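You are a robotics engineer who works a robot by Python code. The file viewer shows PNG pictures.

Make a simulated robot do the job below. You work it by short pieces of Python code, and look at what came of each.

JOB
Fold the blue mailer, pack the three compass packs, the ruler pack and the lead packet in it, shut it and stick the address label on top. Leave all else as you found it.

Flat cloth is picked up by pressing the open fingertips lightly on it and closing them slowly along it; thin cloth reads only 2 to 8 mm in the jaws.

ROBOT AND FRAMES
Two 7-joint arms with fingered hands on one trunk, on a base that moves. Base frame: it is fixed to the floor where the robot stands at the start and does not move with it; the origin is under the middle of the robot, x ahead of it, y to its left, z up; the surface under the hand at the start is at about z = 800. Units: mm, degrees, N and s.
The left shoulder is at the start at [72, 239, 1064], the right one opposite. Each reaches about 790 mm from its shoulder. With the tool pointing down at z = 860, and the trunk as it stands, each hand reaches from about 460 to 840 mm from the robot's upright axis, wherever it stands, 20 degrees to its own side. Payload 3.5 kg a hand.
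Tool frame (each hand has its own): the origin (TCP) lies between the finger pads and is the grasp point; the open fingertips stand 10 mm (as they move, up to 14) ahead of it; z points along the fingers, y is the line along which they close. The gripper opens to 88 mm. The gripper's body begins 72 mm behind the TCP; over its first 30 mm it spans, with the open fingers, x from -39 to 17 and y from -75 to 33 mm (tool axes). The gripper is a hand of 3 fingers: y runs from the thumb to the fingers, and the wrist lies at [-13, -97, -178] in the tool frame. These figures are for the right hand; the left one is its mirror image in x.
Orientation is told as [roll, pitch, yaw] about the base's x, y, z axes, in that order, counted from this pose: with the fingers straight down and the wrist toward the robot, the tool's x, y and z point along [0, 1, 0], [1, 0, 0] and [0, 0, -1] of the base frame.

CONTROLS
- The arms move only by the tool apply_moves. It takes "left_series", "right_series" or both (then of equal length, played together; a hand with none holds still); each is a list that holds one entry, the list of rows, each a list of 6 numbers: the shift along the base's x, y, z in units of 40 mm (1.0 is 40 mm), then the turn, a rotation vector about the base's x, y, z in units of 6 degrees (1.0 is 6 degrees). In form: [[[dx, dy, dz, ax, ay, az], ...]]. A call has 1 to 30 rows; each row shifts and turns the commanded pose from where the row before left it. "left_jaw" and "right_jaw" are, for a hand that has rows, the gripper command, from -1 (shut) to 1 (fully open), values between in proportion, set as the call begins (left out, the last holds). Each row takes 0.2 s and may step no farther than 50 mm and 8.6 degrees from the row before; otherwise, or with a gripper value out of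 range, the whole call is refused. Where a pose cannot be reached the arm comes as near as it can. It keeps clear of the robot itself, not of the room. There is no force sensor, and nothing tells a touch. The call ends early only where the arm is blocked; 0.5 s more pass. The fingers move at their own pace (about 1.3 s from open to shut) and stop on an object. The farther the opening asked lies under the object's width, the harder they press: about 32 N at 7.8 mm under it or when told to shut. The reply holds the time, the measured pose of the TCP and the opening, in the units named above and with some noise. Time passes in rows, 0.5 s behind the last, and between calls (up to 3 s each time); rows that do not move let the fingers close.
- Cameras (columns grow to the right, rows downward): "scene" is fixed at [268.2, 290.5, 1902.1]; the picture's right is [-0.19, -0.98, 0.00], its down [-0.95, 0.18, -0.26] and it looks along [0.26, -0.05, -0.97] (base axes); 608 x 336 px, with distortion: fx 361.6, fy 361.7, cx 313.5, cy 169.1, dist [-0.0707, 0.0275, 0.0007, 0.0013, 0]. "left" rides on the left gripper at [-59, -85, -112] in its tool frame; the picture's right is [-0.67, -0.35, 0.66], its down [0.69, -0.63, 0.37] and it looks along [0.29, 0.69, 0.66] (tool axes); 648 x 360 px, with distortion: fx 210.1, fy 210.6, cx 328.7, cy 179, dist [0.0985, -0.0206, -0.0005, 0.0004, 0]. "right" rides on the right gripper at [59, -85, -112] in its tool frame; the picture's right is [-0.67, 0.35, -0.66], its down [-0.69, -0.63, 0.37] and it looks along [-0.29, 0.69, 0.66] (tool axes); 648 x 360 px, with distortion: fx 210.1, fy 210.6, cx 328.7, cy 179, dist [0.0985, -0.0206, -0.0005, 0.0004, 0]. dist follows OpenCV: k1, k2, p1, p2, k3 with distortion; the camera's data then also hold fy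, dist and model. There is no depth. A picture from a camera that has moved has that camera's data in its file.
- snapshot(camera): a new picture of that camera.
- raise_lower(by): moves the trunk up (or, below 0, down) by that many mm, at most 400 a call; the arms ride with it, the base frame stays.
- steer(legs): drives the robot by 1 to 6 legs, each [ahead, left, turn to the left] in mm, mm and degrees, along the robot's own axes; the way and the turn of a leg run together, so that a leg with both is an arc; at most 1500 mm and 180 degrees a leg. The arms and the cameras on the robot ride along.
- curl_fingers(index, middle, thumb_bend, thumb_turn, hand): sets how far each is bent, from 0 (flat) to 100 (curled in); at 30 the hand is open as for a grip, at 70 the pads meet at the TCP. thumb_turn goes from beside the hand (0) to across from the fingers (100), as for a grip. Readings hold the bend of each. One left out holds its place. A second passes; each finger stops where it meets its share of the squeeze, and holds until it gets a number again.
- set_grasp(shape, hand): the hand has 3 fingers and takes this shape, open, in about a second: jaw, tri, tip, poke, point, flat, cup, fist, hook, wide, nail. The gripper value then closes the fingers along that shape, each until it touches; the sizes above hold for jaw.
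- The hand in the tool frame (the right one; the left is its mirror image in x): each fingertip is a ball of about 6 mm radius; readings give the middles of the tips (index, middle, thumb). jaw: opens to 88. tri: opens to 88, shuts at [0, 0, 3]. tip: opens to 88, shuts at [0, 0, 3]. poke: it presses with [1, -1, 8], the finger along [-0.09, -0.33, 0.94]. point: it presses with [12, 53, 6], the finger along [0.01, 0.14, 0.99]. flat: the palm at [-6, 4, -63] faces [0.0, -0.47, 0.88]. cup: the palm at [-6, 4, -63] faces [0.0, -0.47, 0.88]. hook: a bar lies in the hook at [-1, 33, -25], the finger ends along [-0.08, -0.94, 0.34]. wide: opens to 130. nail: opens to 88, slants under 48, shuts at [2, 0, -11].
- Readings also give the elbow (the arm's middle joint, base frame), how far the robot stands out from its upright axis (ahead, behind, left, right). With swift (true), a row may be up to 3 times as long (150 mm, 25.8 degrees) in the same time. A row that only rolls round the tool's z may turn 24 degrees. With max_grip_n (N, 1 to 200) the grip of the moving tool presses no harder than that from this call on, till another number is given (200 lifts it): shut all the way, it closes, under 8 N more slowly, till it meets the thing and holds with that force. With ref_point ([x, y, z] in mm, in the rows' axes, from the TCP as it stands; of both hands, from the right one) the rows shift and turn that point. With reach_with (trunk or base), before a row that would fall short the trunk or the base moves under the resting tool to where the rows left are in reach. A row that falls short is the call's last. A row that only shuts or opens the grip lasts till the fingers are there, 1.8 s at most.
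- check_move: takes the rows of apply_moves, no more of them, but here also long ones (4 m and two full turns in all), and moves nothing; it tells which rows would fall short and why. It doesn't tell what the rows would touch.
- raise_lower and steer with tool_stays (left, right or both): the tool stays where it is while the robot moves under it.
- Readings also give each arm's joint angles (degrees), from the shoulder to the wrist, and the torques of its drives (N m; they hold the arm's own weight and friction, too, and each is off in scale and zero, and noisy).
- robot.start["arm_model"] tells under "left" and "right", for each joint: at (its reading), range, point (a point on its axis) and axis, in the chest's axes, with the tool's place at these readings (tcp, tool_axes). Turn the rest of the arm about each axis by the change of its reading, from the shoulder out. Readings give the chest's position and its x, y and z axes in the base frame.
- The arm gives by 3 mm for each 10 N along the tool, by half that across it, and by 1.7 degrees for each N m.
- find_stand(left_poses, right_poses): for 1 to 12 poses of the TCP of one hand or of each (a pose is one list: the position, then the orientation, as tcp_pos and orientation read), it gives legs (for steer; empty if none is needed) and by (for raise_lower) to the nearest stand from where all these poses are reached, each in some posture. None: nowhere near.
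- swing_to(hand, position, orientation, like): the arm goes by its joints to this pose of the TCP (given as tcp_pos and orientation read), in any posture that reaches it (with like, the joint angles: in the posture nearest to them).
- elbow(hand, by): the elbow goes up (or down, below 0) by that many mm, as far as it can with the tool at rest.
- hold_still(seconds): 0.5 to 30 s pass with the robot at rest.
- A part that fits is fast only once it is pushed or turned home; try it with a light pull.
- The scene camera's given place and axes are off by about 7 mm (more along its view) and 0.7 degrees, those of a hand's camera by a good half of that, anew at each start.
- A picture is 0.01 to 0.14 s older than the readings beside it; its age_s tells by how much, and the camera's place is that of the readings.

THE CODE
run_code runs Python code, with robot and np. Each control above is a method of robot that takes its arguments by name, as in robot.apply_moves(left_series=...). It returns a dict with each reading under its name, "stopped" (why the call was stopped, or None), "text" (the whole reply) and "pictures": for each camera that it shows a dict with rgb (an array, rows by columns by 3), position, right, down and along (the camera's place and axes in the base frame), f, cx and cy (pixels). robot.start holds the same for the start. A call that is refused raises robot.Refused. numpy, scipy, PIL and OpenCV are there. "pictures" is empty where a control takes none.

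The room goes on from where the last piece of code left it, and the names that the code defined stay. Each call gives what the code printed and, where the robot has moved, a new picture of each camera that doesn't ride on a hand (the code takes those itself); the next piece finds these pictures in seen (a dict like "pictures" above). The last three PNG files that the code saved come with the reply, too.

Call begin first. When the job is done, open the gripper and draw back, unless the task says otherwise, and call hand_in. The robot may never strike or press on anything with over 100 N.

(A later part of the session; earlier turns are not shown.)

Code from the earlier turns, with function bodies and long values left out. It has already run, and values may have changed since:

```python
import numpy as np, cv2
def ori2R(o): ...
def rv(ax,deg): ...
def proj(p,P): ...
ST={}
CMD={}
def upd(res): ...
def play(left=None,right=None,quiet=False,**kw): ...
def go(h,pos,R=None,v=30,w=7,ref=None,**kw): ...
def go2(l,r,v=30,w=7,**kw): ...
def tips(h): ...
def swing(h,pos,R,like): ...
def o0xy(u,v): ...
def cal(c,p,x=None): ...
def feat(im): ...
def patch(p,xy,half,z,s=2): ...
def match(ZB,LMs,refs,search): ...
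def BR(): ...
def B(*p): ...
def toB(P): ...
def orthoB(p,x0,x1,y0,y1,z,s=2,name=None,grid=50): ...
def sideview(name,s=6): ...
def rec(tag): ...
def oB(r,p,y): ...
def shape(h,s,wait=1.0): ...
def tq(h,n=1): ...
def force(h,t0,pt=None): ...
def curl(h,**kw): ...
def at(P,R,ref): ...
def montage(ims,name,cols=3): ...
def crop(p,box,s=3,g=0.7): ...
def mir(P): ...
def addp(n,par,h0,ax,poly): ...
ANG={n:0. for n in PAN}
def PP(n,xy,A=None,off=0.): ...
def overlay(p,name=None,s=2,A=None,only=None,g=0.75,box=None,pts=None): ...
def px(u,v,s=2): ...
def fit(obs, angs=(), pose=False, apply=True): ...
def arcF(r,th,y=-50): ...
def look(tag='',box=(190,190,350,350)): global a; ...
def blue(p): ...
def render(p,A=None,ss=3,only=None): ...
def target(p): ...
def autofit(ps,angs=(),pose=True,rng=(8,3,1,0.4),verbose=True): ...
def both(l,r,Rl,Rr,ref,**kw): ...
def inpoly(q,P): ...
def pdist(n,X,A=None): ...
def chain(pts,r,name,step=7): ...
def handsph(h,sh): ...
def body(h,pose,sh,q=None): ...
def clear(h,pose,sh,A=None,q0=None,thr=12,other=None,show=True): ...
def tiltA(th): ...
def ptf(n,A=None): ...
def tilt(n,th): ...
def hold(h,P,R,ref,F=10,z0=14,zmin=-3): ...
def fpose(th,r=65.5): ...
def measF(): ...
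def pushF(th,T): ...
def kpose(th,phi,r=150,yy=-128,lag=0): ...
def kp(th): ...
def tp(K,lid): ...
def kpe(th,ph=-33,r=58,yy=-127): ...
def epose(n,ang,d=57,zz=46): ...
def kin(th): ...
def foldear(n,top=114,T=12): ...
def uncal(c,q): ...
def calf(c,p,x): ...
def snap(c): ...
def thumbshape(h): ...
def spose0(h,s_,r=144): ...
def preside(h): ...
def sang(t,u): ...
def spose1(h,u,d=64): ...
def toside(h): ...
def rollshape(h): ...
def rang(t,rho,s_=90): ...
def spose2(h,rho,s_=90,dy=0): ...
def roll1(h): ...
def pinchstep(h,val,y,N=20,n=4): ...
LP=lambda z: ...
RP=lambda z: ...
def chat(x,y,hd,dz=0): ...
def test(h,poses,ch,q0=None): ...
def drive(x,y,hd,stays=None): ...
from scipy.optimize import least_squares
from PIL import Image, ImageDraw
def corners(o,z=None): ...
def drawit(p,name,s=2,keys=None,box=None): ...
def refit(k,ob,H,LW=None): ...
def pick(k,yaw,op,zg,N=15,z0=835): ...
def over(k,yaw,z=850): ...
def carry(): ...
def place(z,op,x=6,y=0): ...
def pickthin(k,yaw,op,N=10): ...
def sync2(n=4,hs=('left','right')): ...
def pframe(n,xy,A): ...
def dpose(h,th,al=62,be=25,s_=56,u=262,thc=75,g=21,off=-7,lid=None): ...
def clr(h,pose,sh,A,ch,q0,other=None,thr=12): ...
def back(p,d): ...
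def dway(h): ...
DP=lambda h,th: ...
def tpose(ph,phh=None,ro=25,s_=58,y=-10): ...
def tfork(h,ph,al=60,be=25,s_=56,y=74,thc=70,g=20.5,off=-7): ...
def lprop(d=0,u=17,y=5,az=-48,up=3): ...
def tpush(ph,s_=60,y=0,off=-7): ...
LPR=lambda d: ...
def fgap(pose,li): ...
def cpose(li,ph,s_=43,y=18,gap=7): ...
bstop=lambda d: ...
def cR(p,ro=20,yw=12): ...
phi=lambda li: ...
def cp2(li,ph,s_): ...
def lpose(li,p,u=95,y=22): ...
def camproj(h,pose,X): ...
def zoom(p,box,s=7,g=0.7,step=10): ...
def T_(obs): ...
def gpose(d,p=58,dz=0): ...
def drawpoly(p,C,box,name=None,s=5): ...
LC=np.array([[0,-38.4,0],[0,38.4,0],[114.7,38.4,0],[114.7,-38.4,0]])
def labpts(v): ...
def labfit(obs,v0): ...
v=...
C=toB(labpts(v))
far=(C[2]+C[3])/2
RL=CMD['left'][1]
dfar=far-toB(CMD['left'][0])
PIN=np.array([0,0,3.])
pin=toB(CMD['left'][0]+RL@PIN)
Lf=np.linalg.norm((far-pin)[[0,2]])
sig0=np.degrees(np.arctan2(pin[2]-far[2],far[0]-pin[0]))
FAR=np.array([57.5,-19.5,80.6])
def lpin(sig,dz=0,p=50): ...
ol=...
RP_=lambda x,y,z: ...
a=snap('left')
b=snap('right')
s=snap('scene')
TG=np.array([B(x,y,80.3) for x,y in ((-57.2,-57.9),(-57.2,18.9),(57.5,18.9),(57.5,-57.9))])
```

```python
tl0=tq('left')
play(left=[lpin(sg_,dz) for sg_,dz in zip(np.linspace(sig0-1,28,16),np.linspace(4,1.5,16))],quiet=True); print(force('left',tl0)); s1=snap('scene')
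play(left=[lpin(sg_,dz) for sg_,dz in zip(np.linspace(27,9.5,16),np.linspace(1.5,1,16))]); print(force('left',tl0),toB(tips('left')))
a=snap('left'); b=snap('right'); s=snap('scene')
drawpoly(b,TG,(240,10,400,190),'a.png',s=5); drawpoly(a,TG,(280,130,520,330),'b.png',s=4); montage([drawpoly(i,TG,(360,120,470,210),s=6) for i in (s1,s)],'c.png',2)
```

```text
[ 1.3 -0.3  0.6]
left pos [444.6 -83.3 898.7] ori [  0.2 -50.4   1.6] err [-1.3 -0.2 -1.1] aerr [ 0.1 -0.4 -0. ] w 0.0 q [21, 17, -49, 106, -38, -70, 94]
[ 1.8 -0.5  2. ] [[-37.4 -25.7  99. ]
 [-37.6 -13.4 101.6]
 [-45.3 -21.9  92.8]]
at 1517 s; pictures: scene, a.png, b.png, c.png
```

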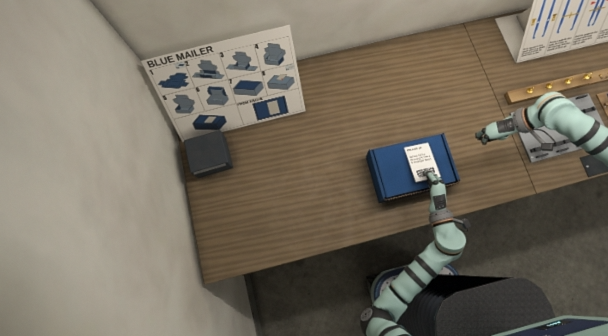

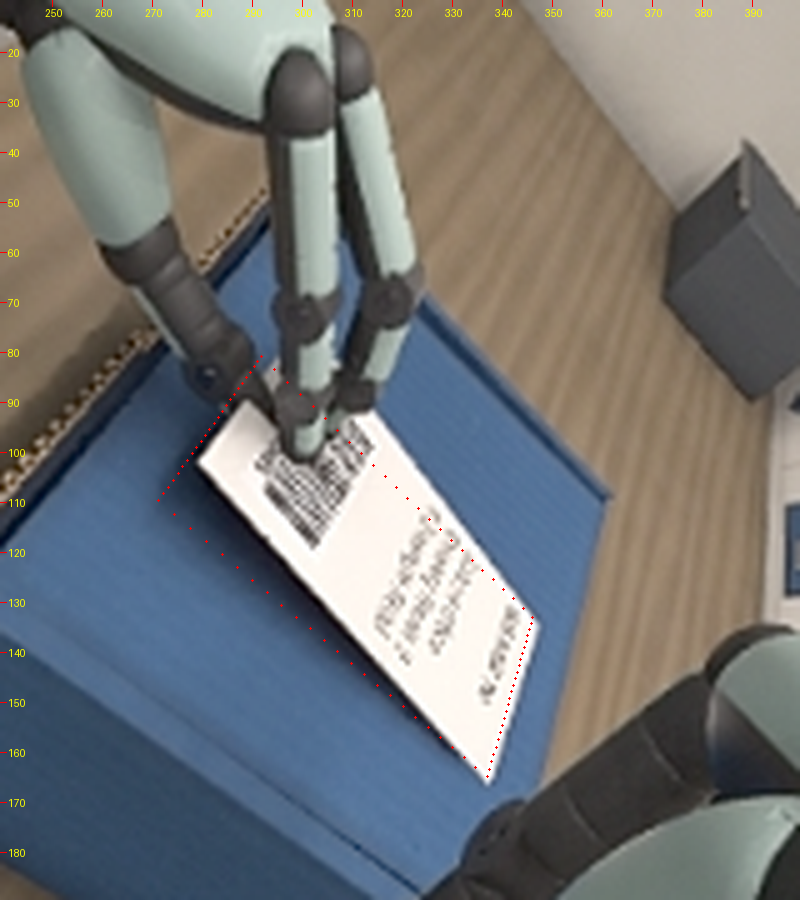

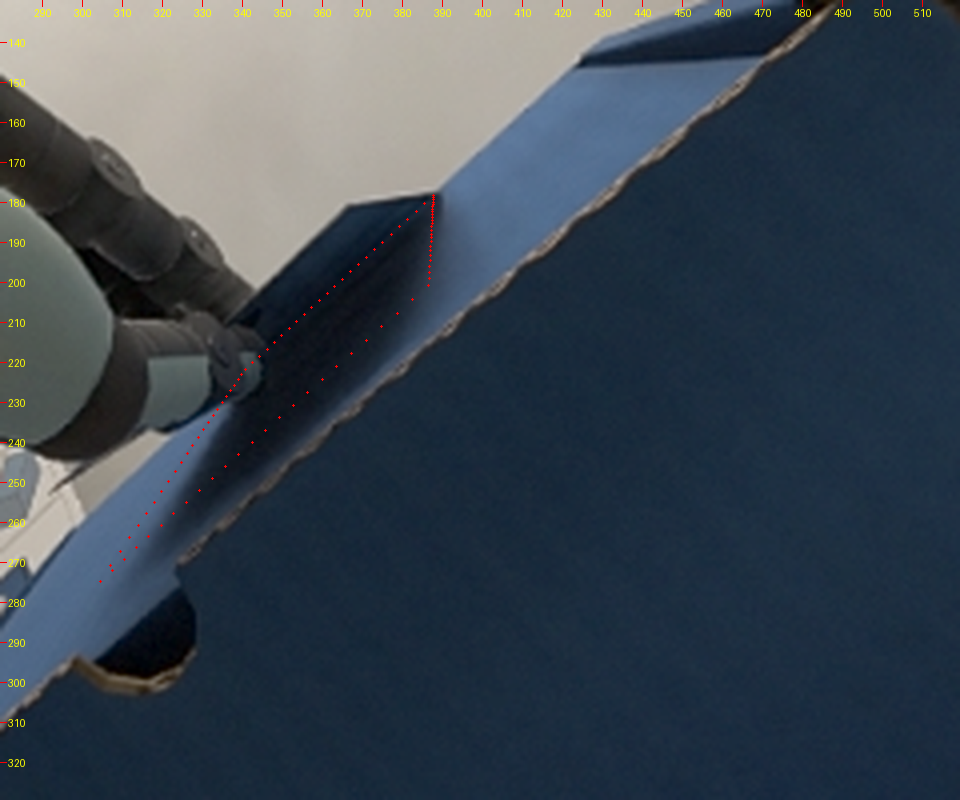

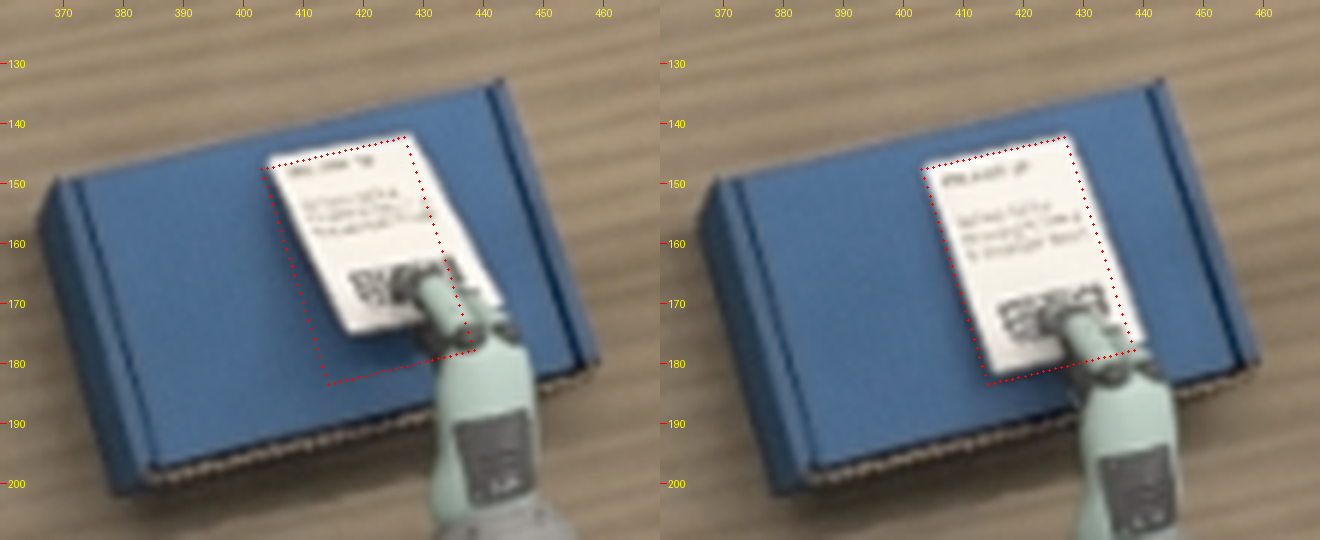

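```python
print(ST['right_fingertips'])
RP_=lambda x,y,z:at(B(x,y,z),oB(0,-8,85),np.array([-2,5,3.]))
def press(x,y,F=3,z0=97,zmin=82,hold=0):
    go('right',*RP_(x,y,z0),v=12,quiet=True); go('right',*RP_(x,y,z0-3),v=1.5,quiet=True); t=tq('right')
    for z in np.arange(z0-4.5,zmin-.1,-1.2):
        go('right',*RP_(x,y,z),v=2,quiet=True); f=force('right',t)
        if f[2]>F: break
    print('press',x,y,round(z,1),f,toB(tips('right')).round(1).tolist())
    if hold: upd(robot.hold_still(seconds=hold))
    return t
go('right',*RP_(43,-20,125),v=20); sync2(3,('right',))
tr=press(43,-20,3,z0=99)
play(left=[lpin(8,0.5)],quiet=True)
curl('left',index=52,middle=52); print(toB(tips('left')).round(1))
b0=snap('right')
tl0=tq('left')
go('left',CMD['left'][0]+BR()@[-32,0,1],v=2.5); print(force('left',tl0),force('right',tr))
a=snap('left'); b=snap('right'); s=snap('scene')
montage([drawpoly(i,TG,(120,40,400,300),s=2) for i in (b0,b)],'a.png',2); drawpoly(a,TG,(280,130,520,330),'b.png',s=4); drawpoly(s,TG,(360,120,470,210),'c.png',s=7)
```

```text
[[5.0, -2.3, 1.5], [-8.6, 1.4, 1.7], [-2.2, 1.8, 0.5]]
right pos [527.8 -83.1 927. ] ori [ 0.1 -7.8 86.8] err [-0.6  0.  -0.3] aerr [-0.2  0.1 -0.4] w 0.2 q [74, 18, -51, 49, 117, -72, -35]
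right shift [ 0.3 -0.3 -1.1]
press 43 -20 89.7 [1.1 0.4 3.6] [[34.6, -27.3, 92.5], [48.5, -24.9, 92.8], [42.1, -24.1, 94.0]]
left [64.0, 64.0, 70.0, 100.0] [[-5.1, 9.9, 4.9], [9.6, 15.0, 0.2], [0.0, -8.1, 2.7]]
[[-33.2 -25.7  99.7]
 [-33.5 -11.1 106.6]
 [-46.4 -20.5  87.2]]
left pos [412.4 -84.7 896.3] ori [  0.2 -50.3   1.7] err [-1.2 -0.3 -1.4] aerr [ 0.1 -0.3  0.1] w 21.6 q [17, 17, -52, 111, -40, -72, 94]
[ 1.8 -0.   0.2] [ 0.5  0.1 -0.4]
at 1531 s; pictures: scene, a.png, b.png, c.png
```

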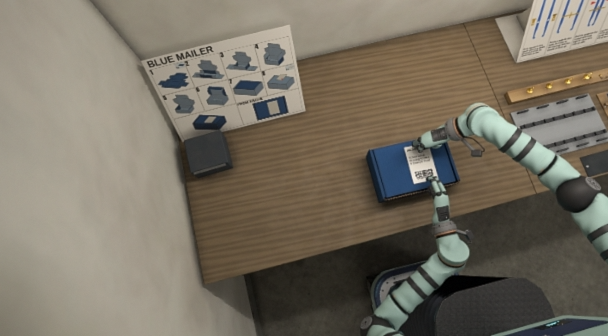

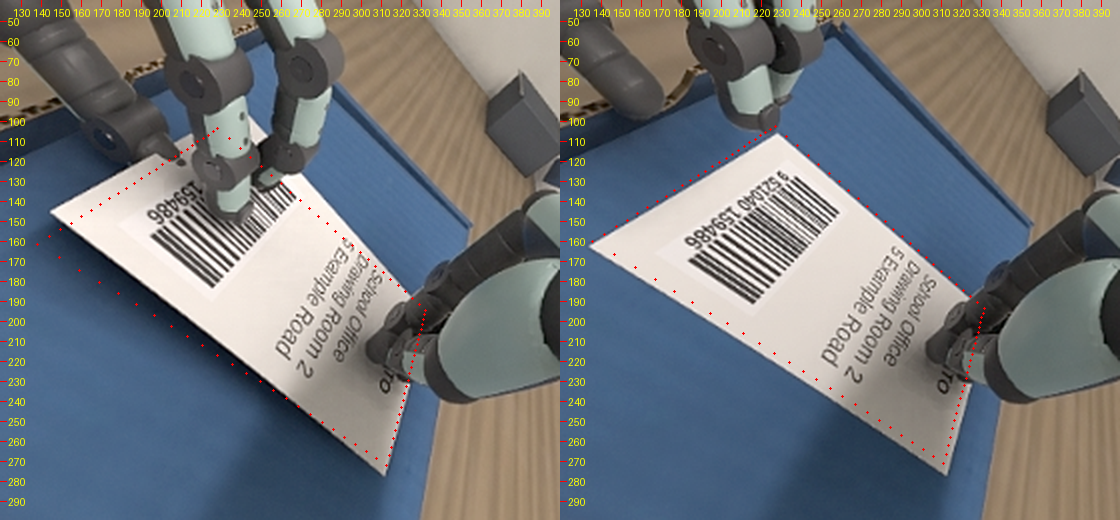

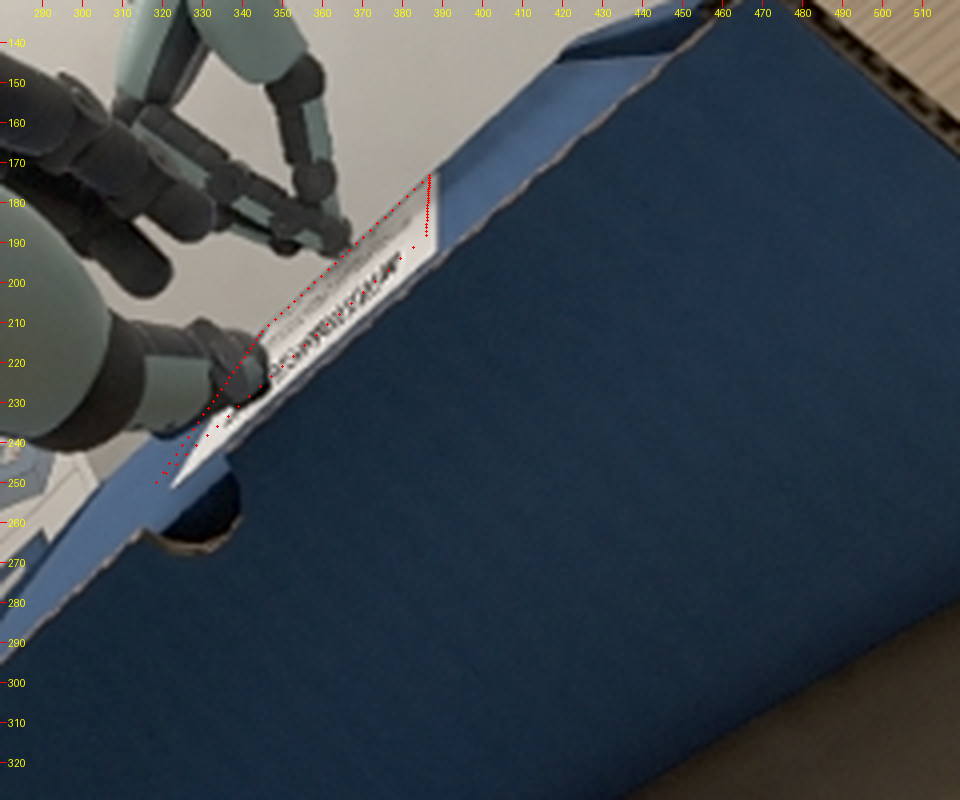

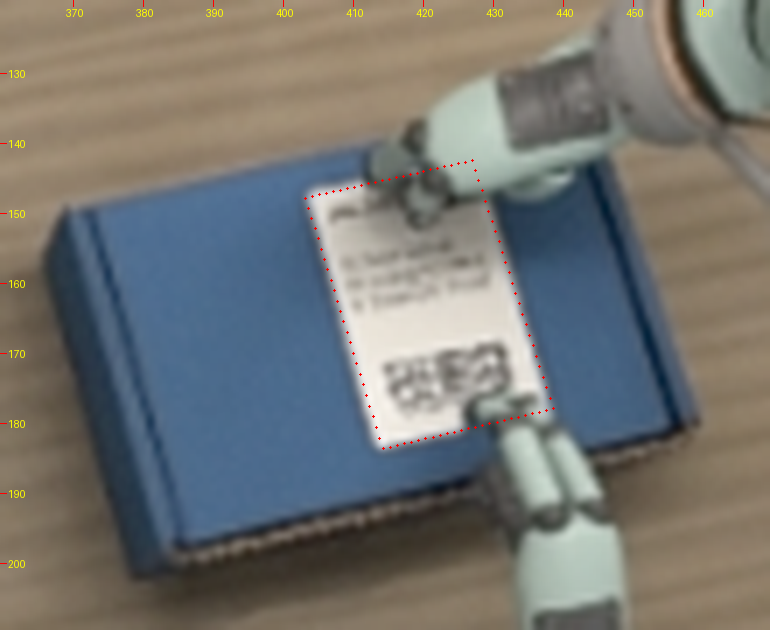

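```python
go('left',CMD['left'][0]+BR()@[-25,0,35],v=10,quiet=True)
go('left',B(-70,170,170),oB(0,-40,-25),v=20,w=5); shape('left','jaw',0.5)
for x,y in ((0,-20),(42,-20),(42,4),(0,4),(-42,4),(-42,-20),(-42,-44),(0,-44),(42,-44)):
    go('right',CMD['right'][0]+[0,0,13],v=5,quiet=True)
    press(x,y,7,z0=96,zmin=80,hold=1.5)
go('right',CMD['right'][0]+[0,0,15],v=3,quiet=True); go('right',B(10,-150,170),oB(0,0,80),quiet=True)
b=snap('right'); s=snap('scene')
drawpoly(b,TG,(200,10,420,220),'a.png',s=4); drawpoly(s,TG,(360,120,470,210),'c.png',s=7)
```

```text
left pos [408.4 106.2 967.2] ori [ -0.3 -40.2 -22.4] err [-1.9 -1.4 -2.8] aerr [-0.3 -0.1  0.1] w 20.9 q [13, 73, -30, 128, -3, -28, 84]
left jaw [31.0, 30.0, 32.0, 97.0] [[-5.1, 48.3, 2.3], [9.2, 50.2, 3.7], [0.9, -49.7, 1.6]] 85.3
press 0 -20 81.9 [-0.4 -2.2  9. ] [[-9.2, -27.9, 87.2], [5.5, -27.1, 86.3], [-1.6, -24.7, 88.8]]
press 42 -20 83.1 [0.6 0.3 8.2] [[33.0, -28.2, 87.0], [47.2, -27.7, 86.8], [40.5, -24.9, 88.6]]
press 42 4 83.1 [-0.8 -1.   8.7] [[34.2, -3.0, 87.9], [48.3, -2.1, 88.0], [41.7, 0.2, 89.5]]
press 0 4 81.9 [1.9 0.9 7.9] [[-8.2, -4.2, 86.2], [5.9, -3.4, 86.3], [-0.7, -1.0, 87.8]]
press -42 4 80.7 [0.5 1.5 6.3] [[-50.7, -3.0, 85.7], [-36.3, -2.0, 85.8], [-43.2, 0.2, 87.3]]
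press -42 -20 80.7 [1.1 1.3 7.4] [[-50.3, -27.5, 84.9], [-35.8, -26.0, 84.9], [-42.7, -24.3, 86.5]]
press -42 -44 80.7 [-0.  -1.4  8.6] [[-49.7, -51.6, 84.7], [-35.6, -51.3, 85.7], [-42.2, -48.4, 86.3]]
press 0 -44 81.9 [1.1 0.7 8.2] [[-10.2, -50.9, 86.1], [3.3, -50.0, 86.0], [-2.6, -47.7, 87.7]]
press 42 -44 83.1 [0.3 0.3 8.7] [[34.0, -51.6, 87.3], [47.5, -50.8, 87.2], [41.6, -48.4, 88.9]]
at 1616 s; pictures: scene, a.png, c.png
```

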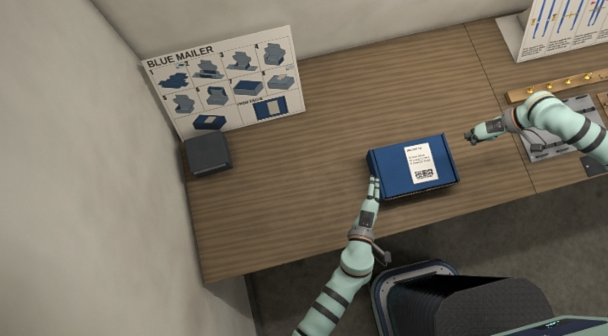

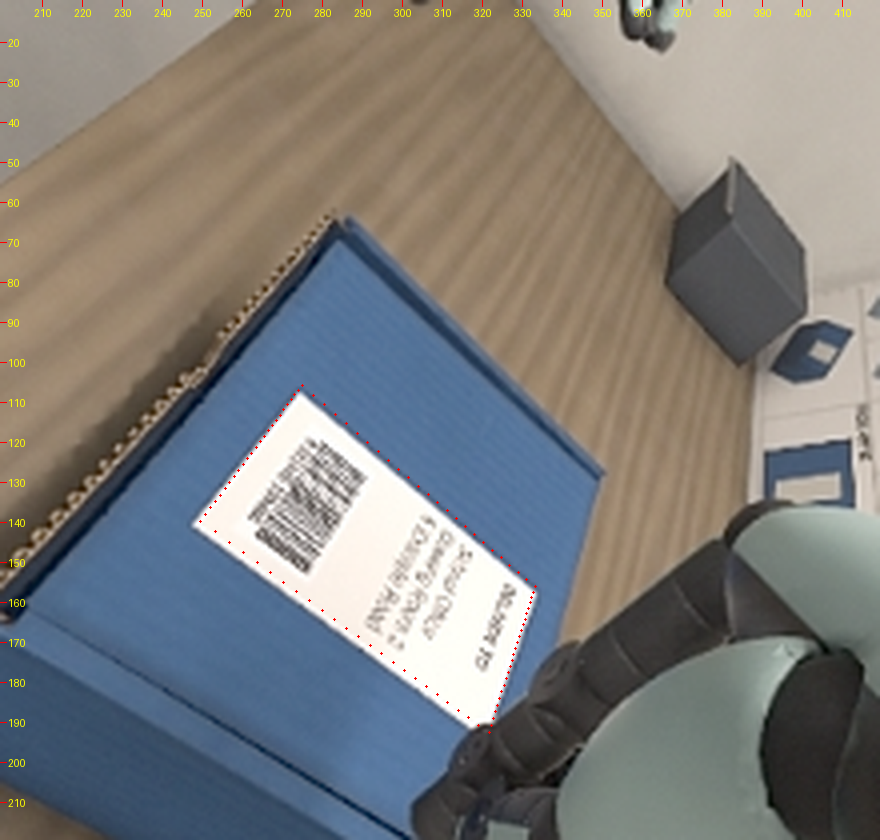

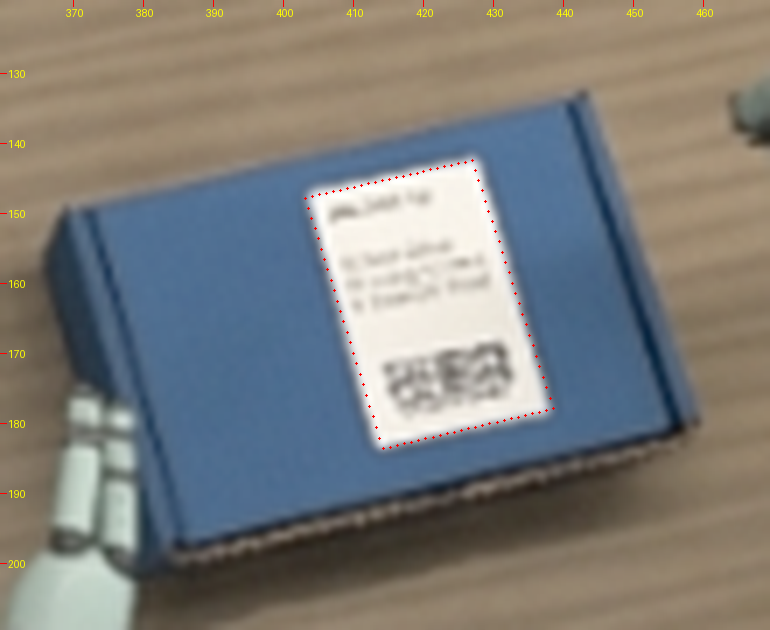

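```python
go('right',*RP_(0,-16,110),v=20,quiet=True)
t=press(0,-16,13,z0=94,zmin=78,hold=2.5)
go('right',CMD['right'][0]+[0,0,4],v=1,quiet=True); print(force('right',t)); b0=snap('right'); s0=snap('scene')
go('right',CMD['right'][0]+BR()@[0,-9,0],v=1); print(force('right',t),toB(tips('right')).round(1)); 
go('right',CMD['right'][0]+[0,0,15],v=3,quiet=True); go('right',B(10,-150,170),oB(0,0,80),quiet=True)
b2=snap('right'); s2=snap('scene')
montage([drawpoly(i,TG,(200,50,380,210),s=4) for i in (b,b2)],'a.png',2); montage([drawpoly(i,TG,(360,120,470,210),s=6) for i in (s,s2)],'c.png',2)
```

```text
press 0 -16 78.7 [ 1.1 -0.2 14.4] [[-8.8, -24.3, 87.2], [5.7, -23.9, 87.7], [-1.3, -21.1, 88.8]]
[1.  0.6 7.4]
right pos [483.7 -90.3 888.3] ori [ 0.  -7.9 87.2] err [-2.  -0.5  3.3] aerr [-0.1  0.  -0.1] w 0.2 q [67, 25, -57, 65, 112, -63, -30]
[0.6 2.9 5.3] [[ -9.6 -32.2  86.5]
 [  4.3 -29.6  86.6]
 [ -2.1 -28.6  88.3]]
at 1633 s; pictures: scene, a.png, c.png
```

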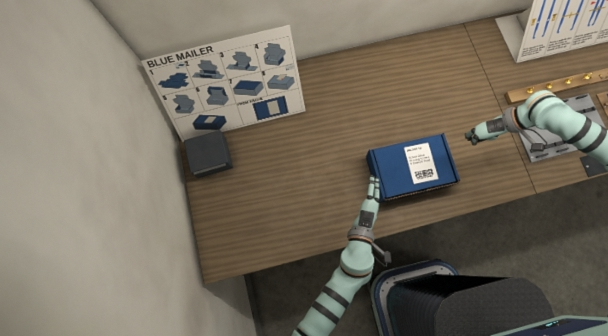

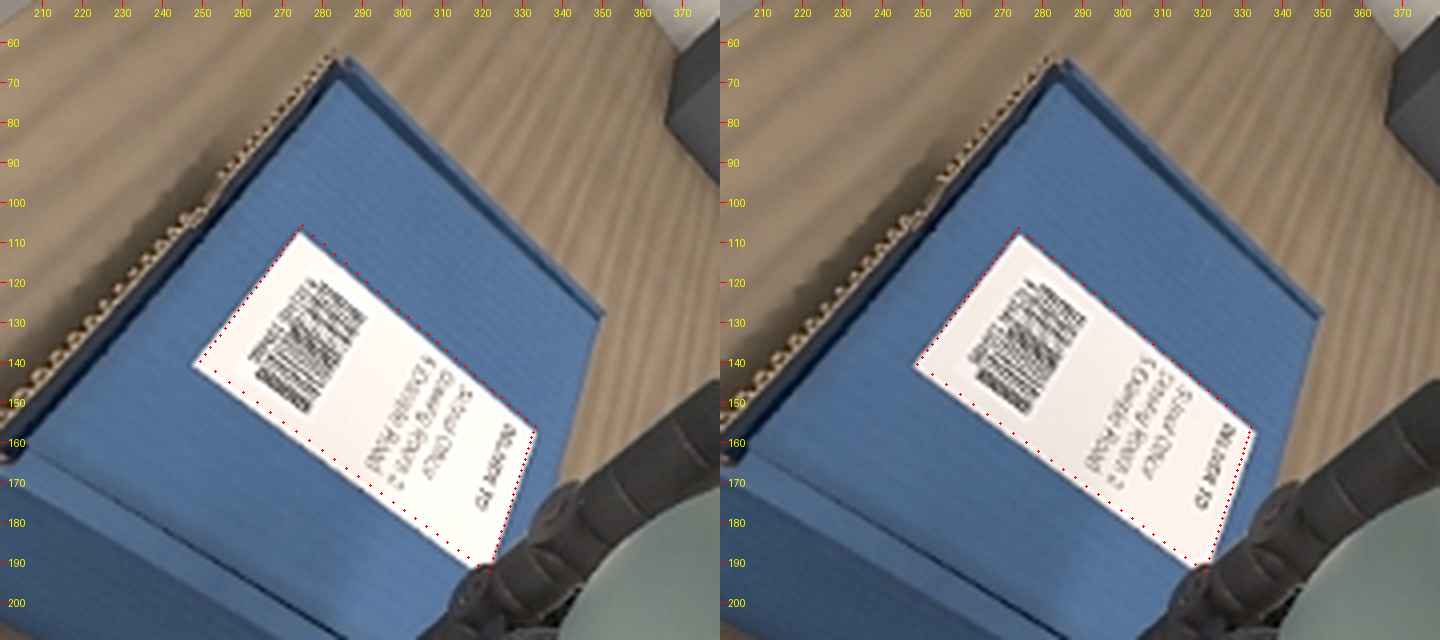

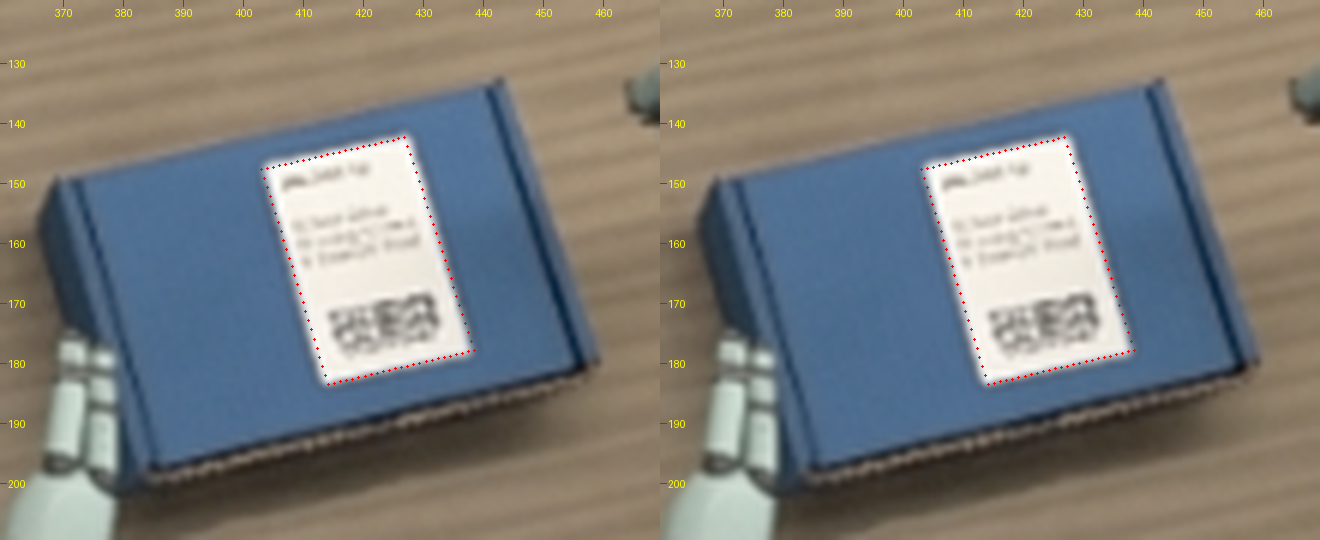

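```python
go2((B(-110,260,200),oB(0,-25,-45)),(B(-100,-250,200),oB(0,0,60)),left_jaw=1,right_jaw=1,max_grip_n=200,v=20,w=5)
upd(robot.hold_still(seconds=20))
a=snap('left'); b=snap('right'); s=snap('scene')
autofit([a,b,s],['lid','K','F','SL','SR'],rng=(1,0.4))
st=robot.start['pictures']['scene']['rgb']
im=np.vstack([st,s['rgb']]); Image.fromarray(im).resize((1216,1344),Image.BICUBIC).save('a.png')
montage([crop(a,(250,0,520,200),3),crop(b,(170,20,440,220),3)],'b.png',2)
print(ST['left_grip_width'],ST['right_grip_width'])
```

```text
left pos [ 365.9  196.4 1000.7] ori [  0.  -24.9 -42.6] err [-0.9  0.5  0.7] aerr [0.1 0.1 0.1] w 85.3 q [22, 105, -40, 117, -8, 20, 82]
right pos [ 397.5 -314.2 1001.3] ori [ 0.1  0.1 62. ] err [ 0.6 -0.9  1.3] aerr [-0.   0.1 -0.3] w 80.4 q [61, 77, -54, 119, 108, -61, 11]
box [486.9 -59.5 800. ] 2.26 d [0. 0. 0.] 0.00 {'lid': 90.5, 'K': 91.2, 'F': 90.6, 'SL': 89.0, 'SR': 94.6} cost 2341->2276
85.3 80.4
at 1658 s; pictures: scene, a.png, b.png
```

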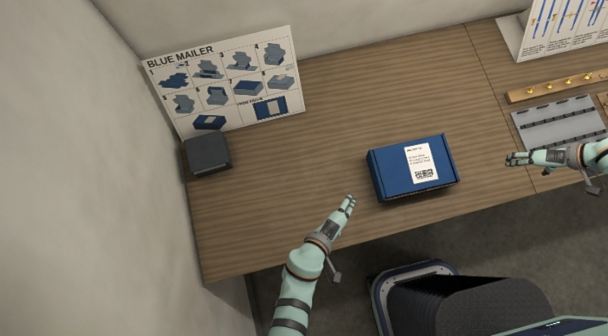

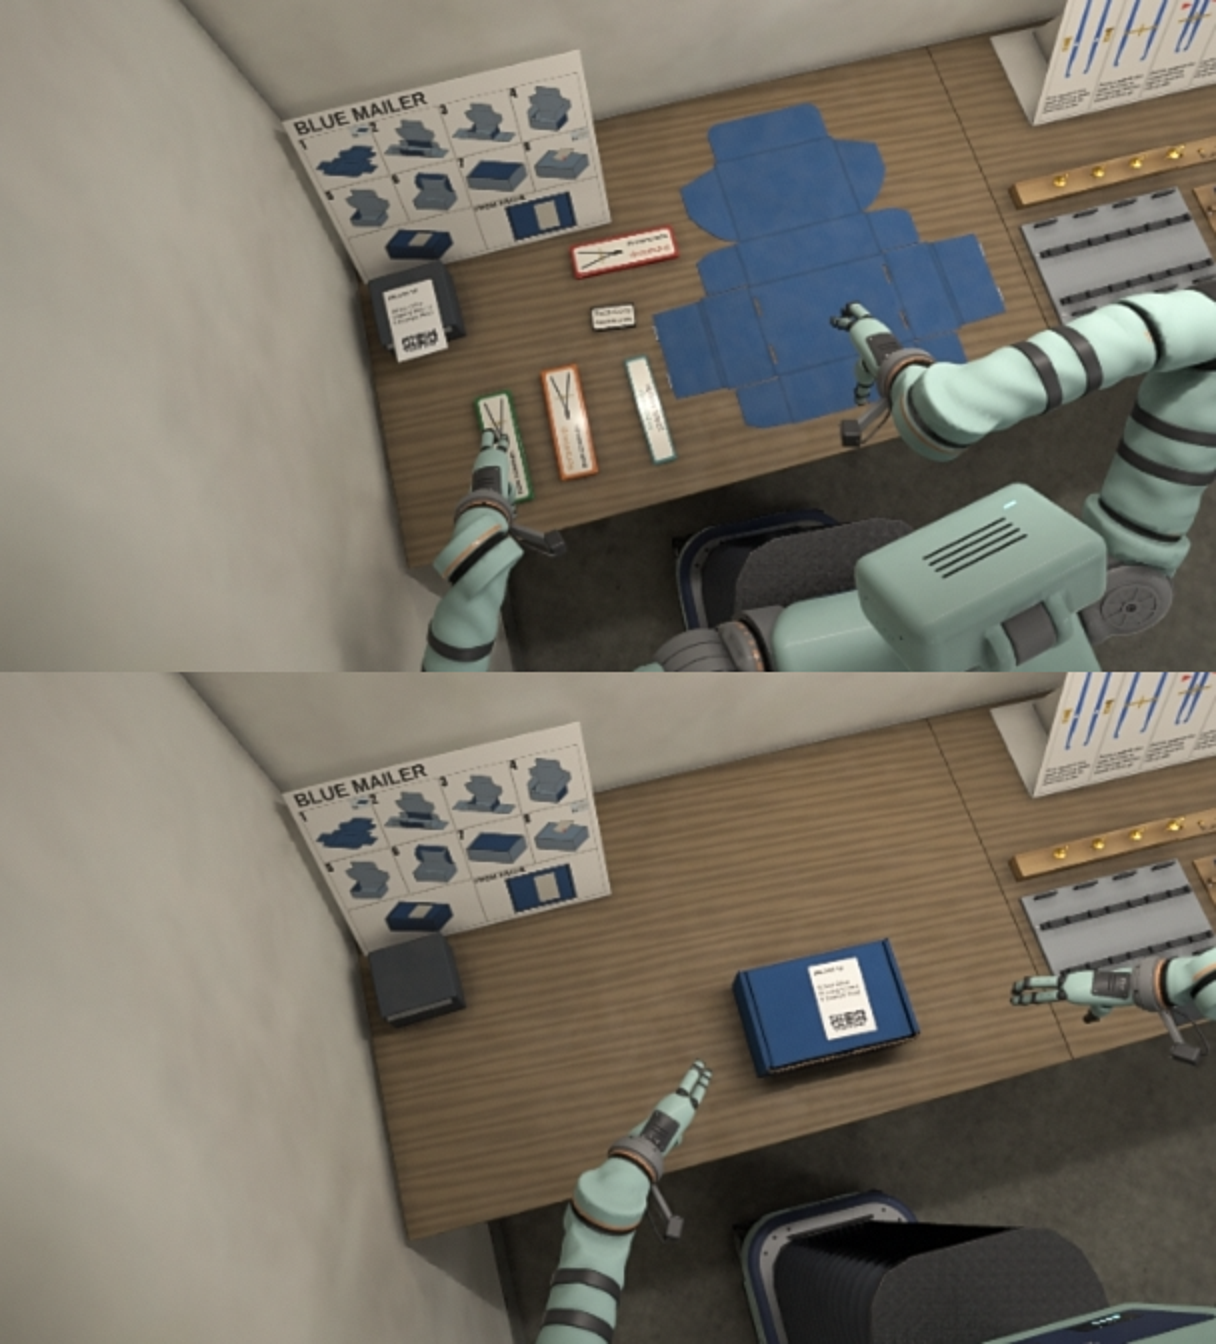

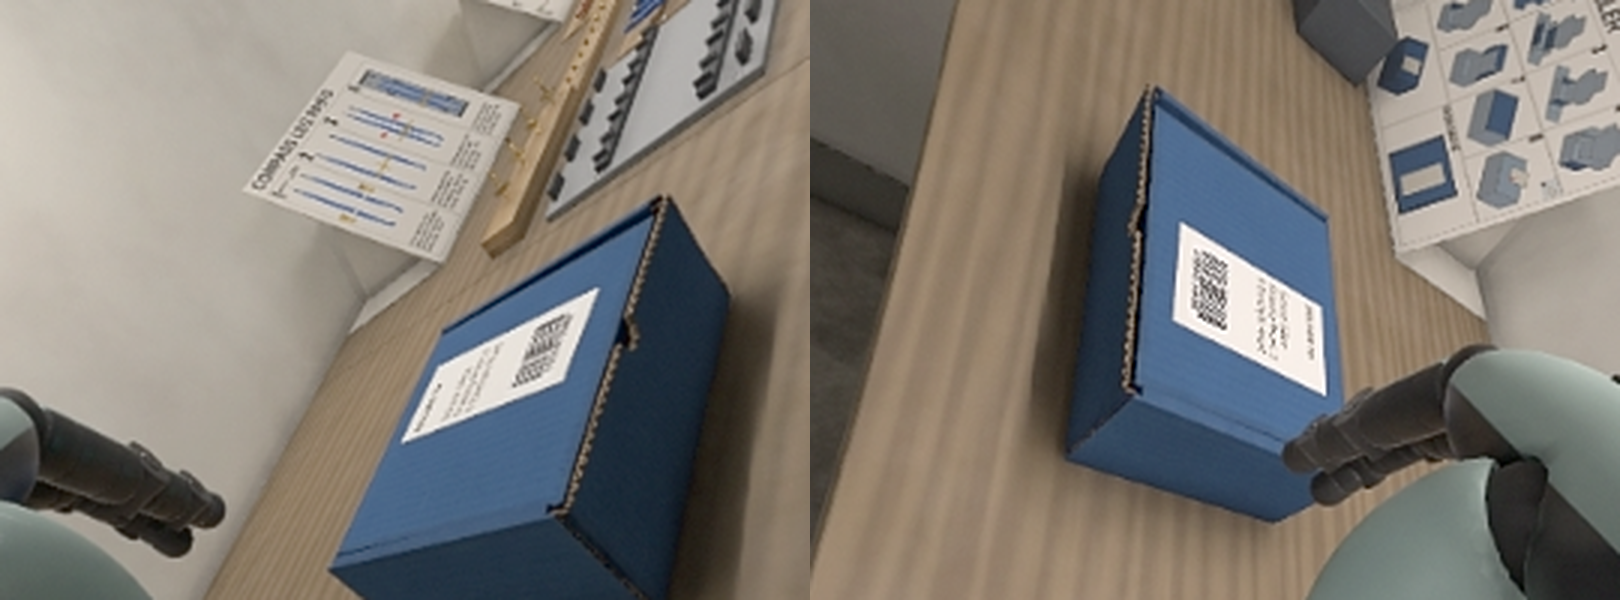

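Request:
hand_in()

```text
Handed in.
```

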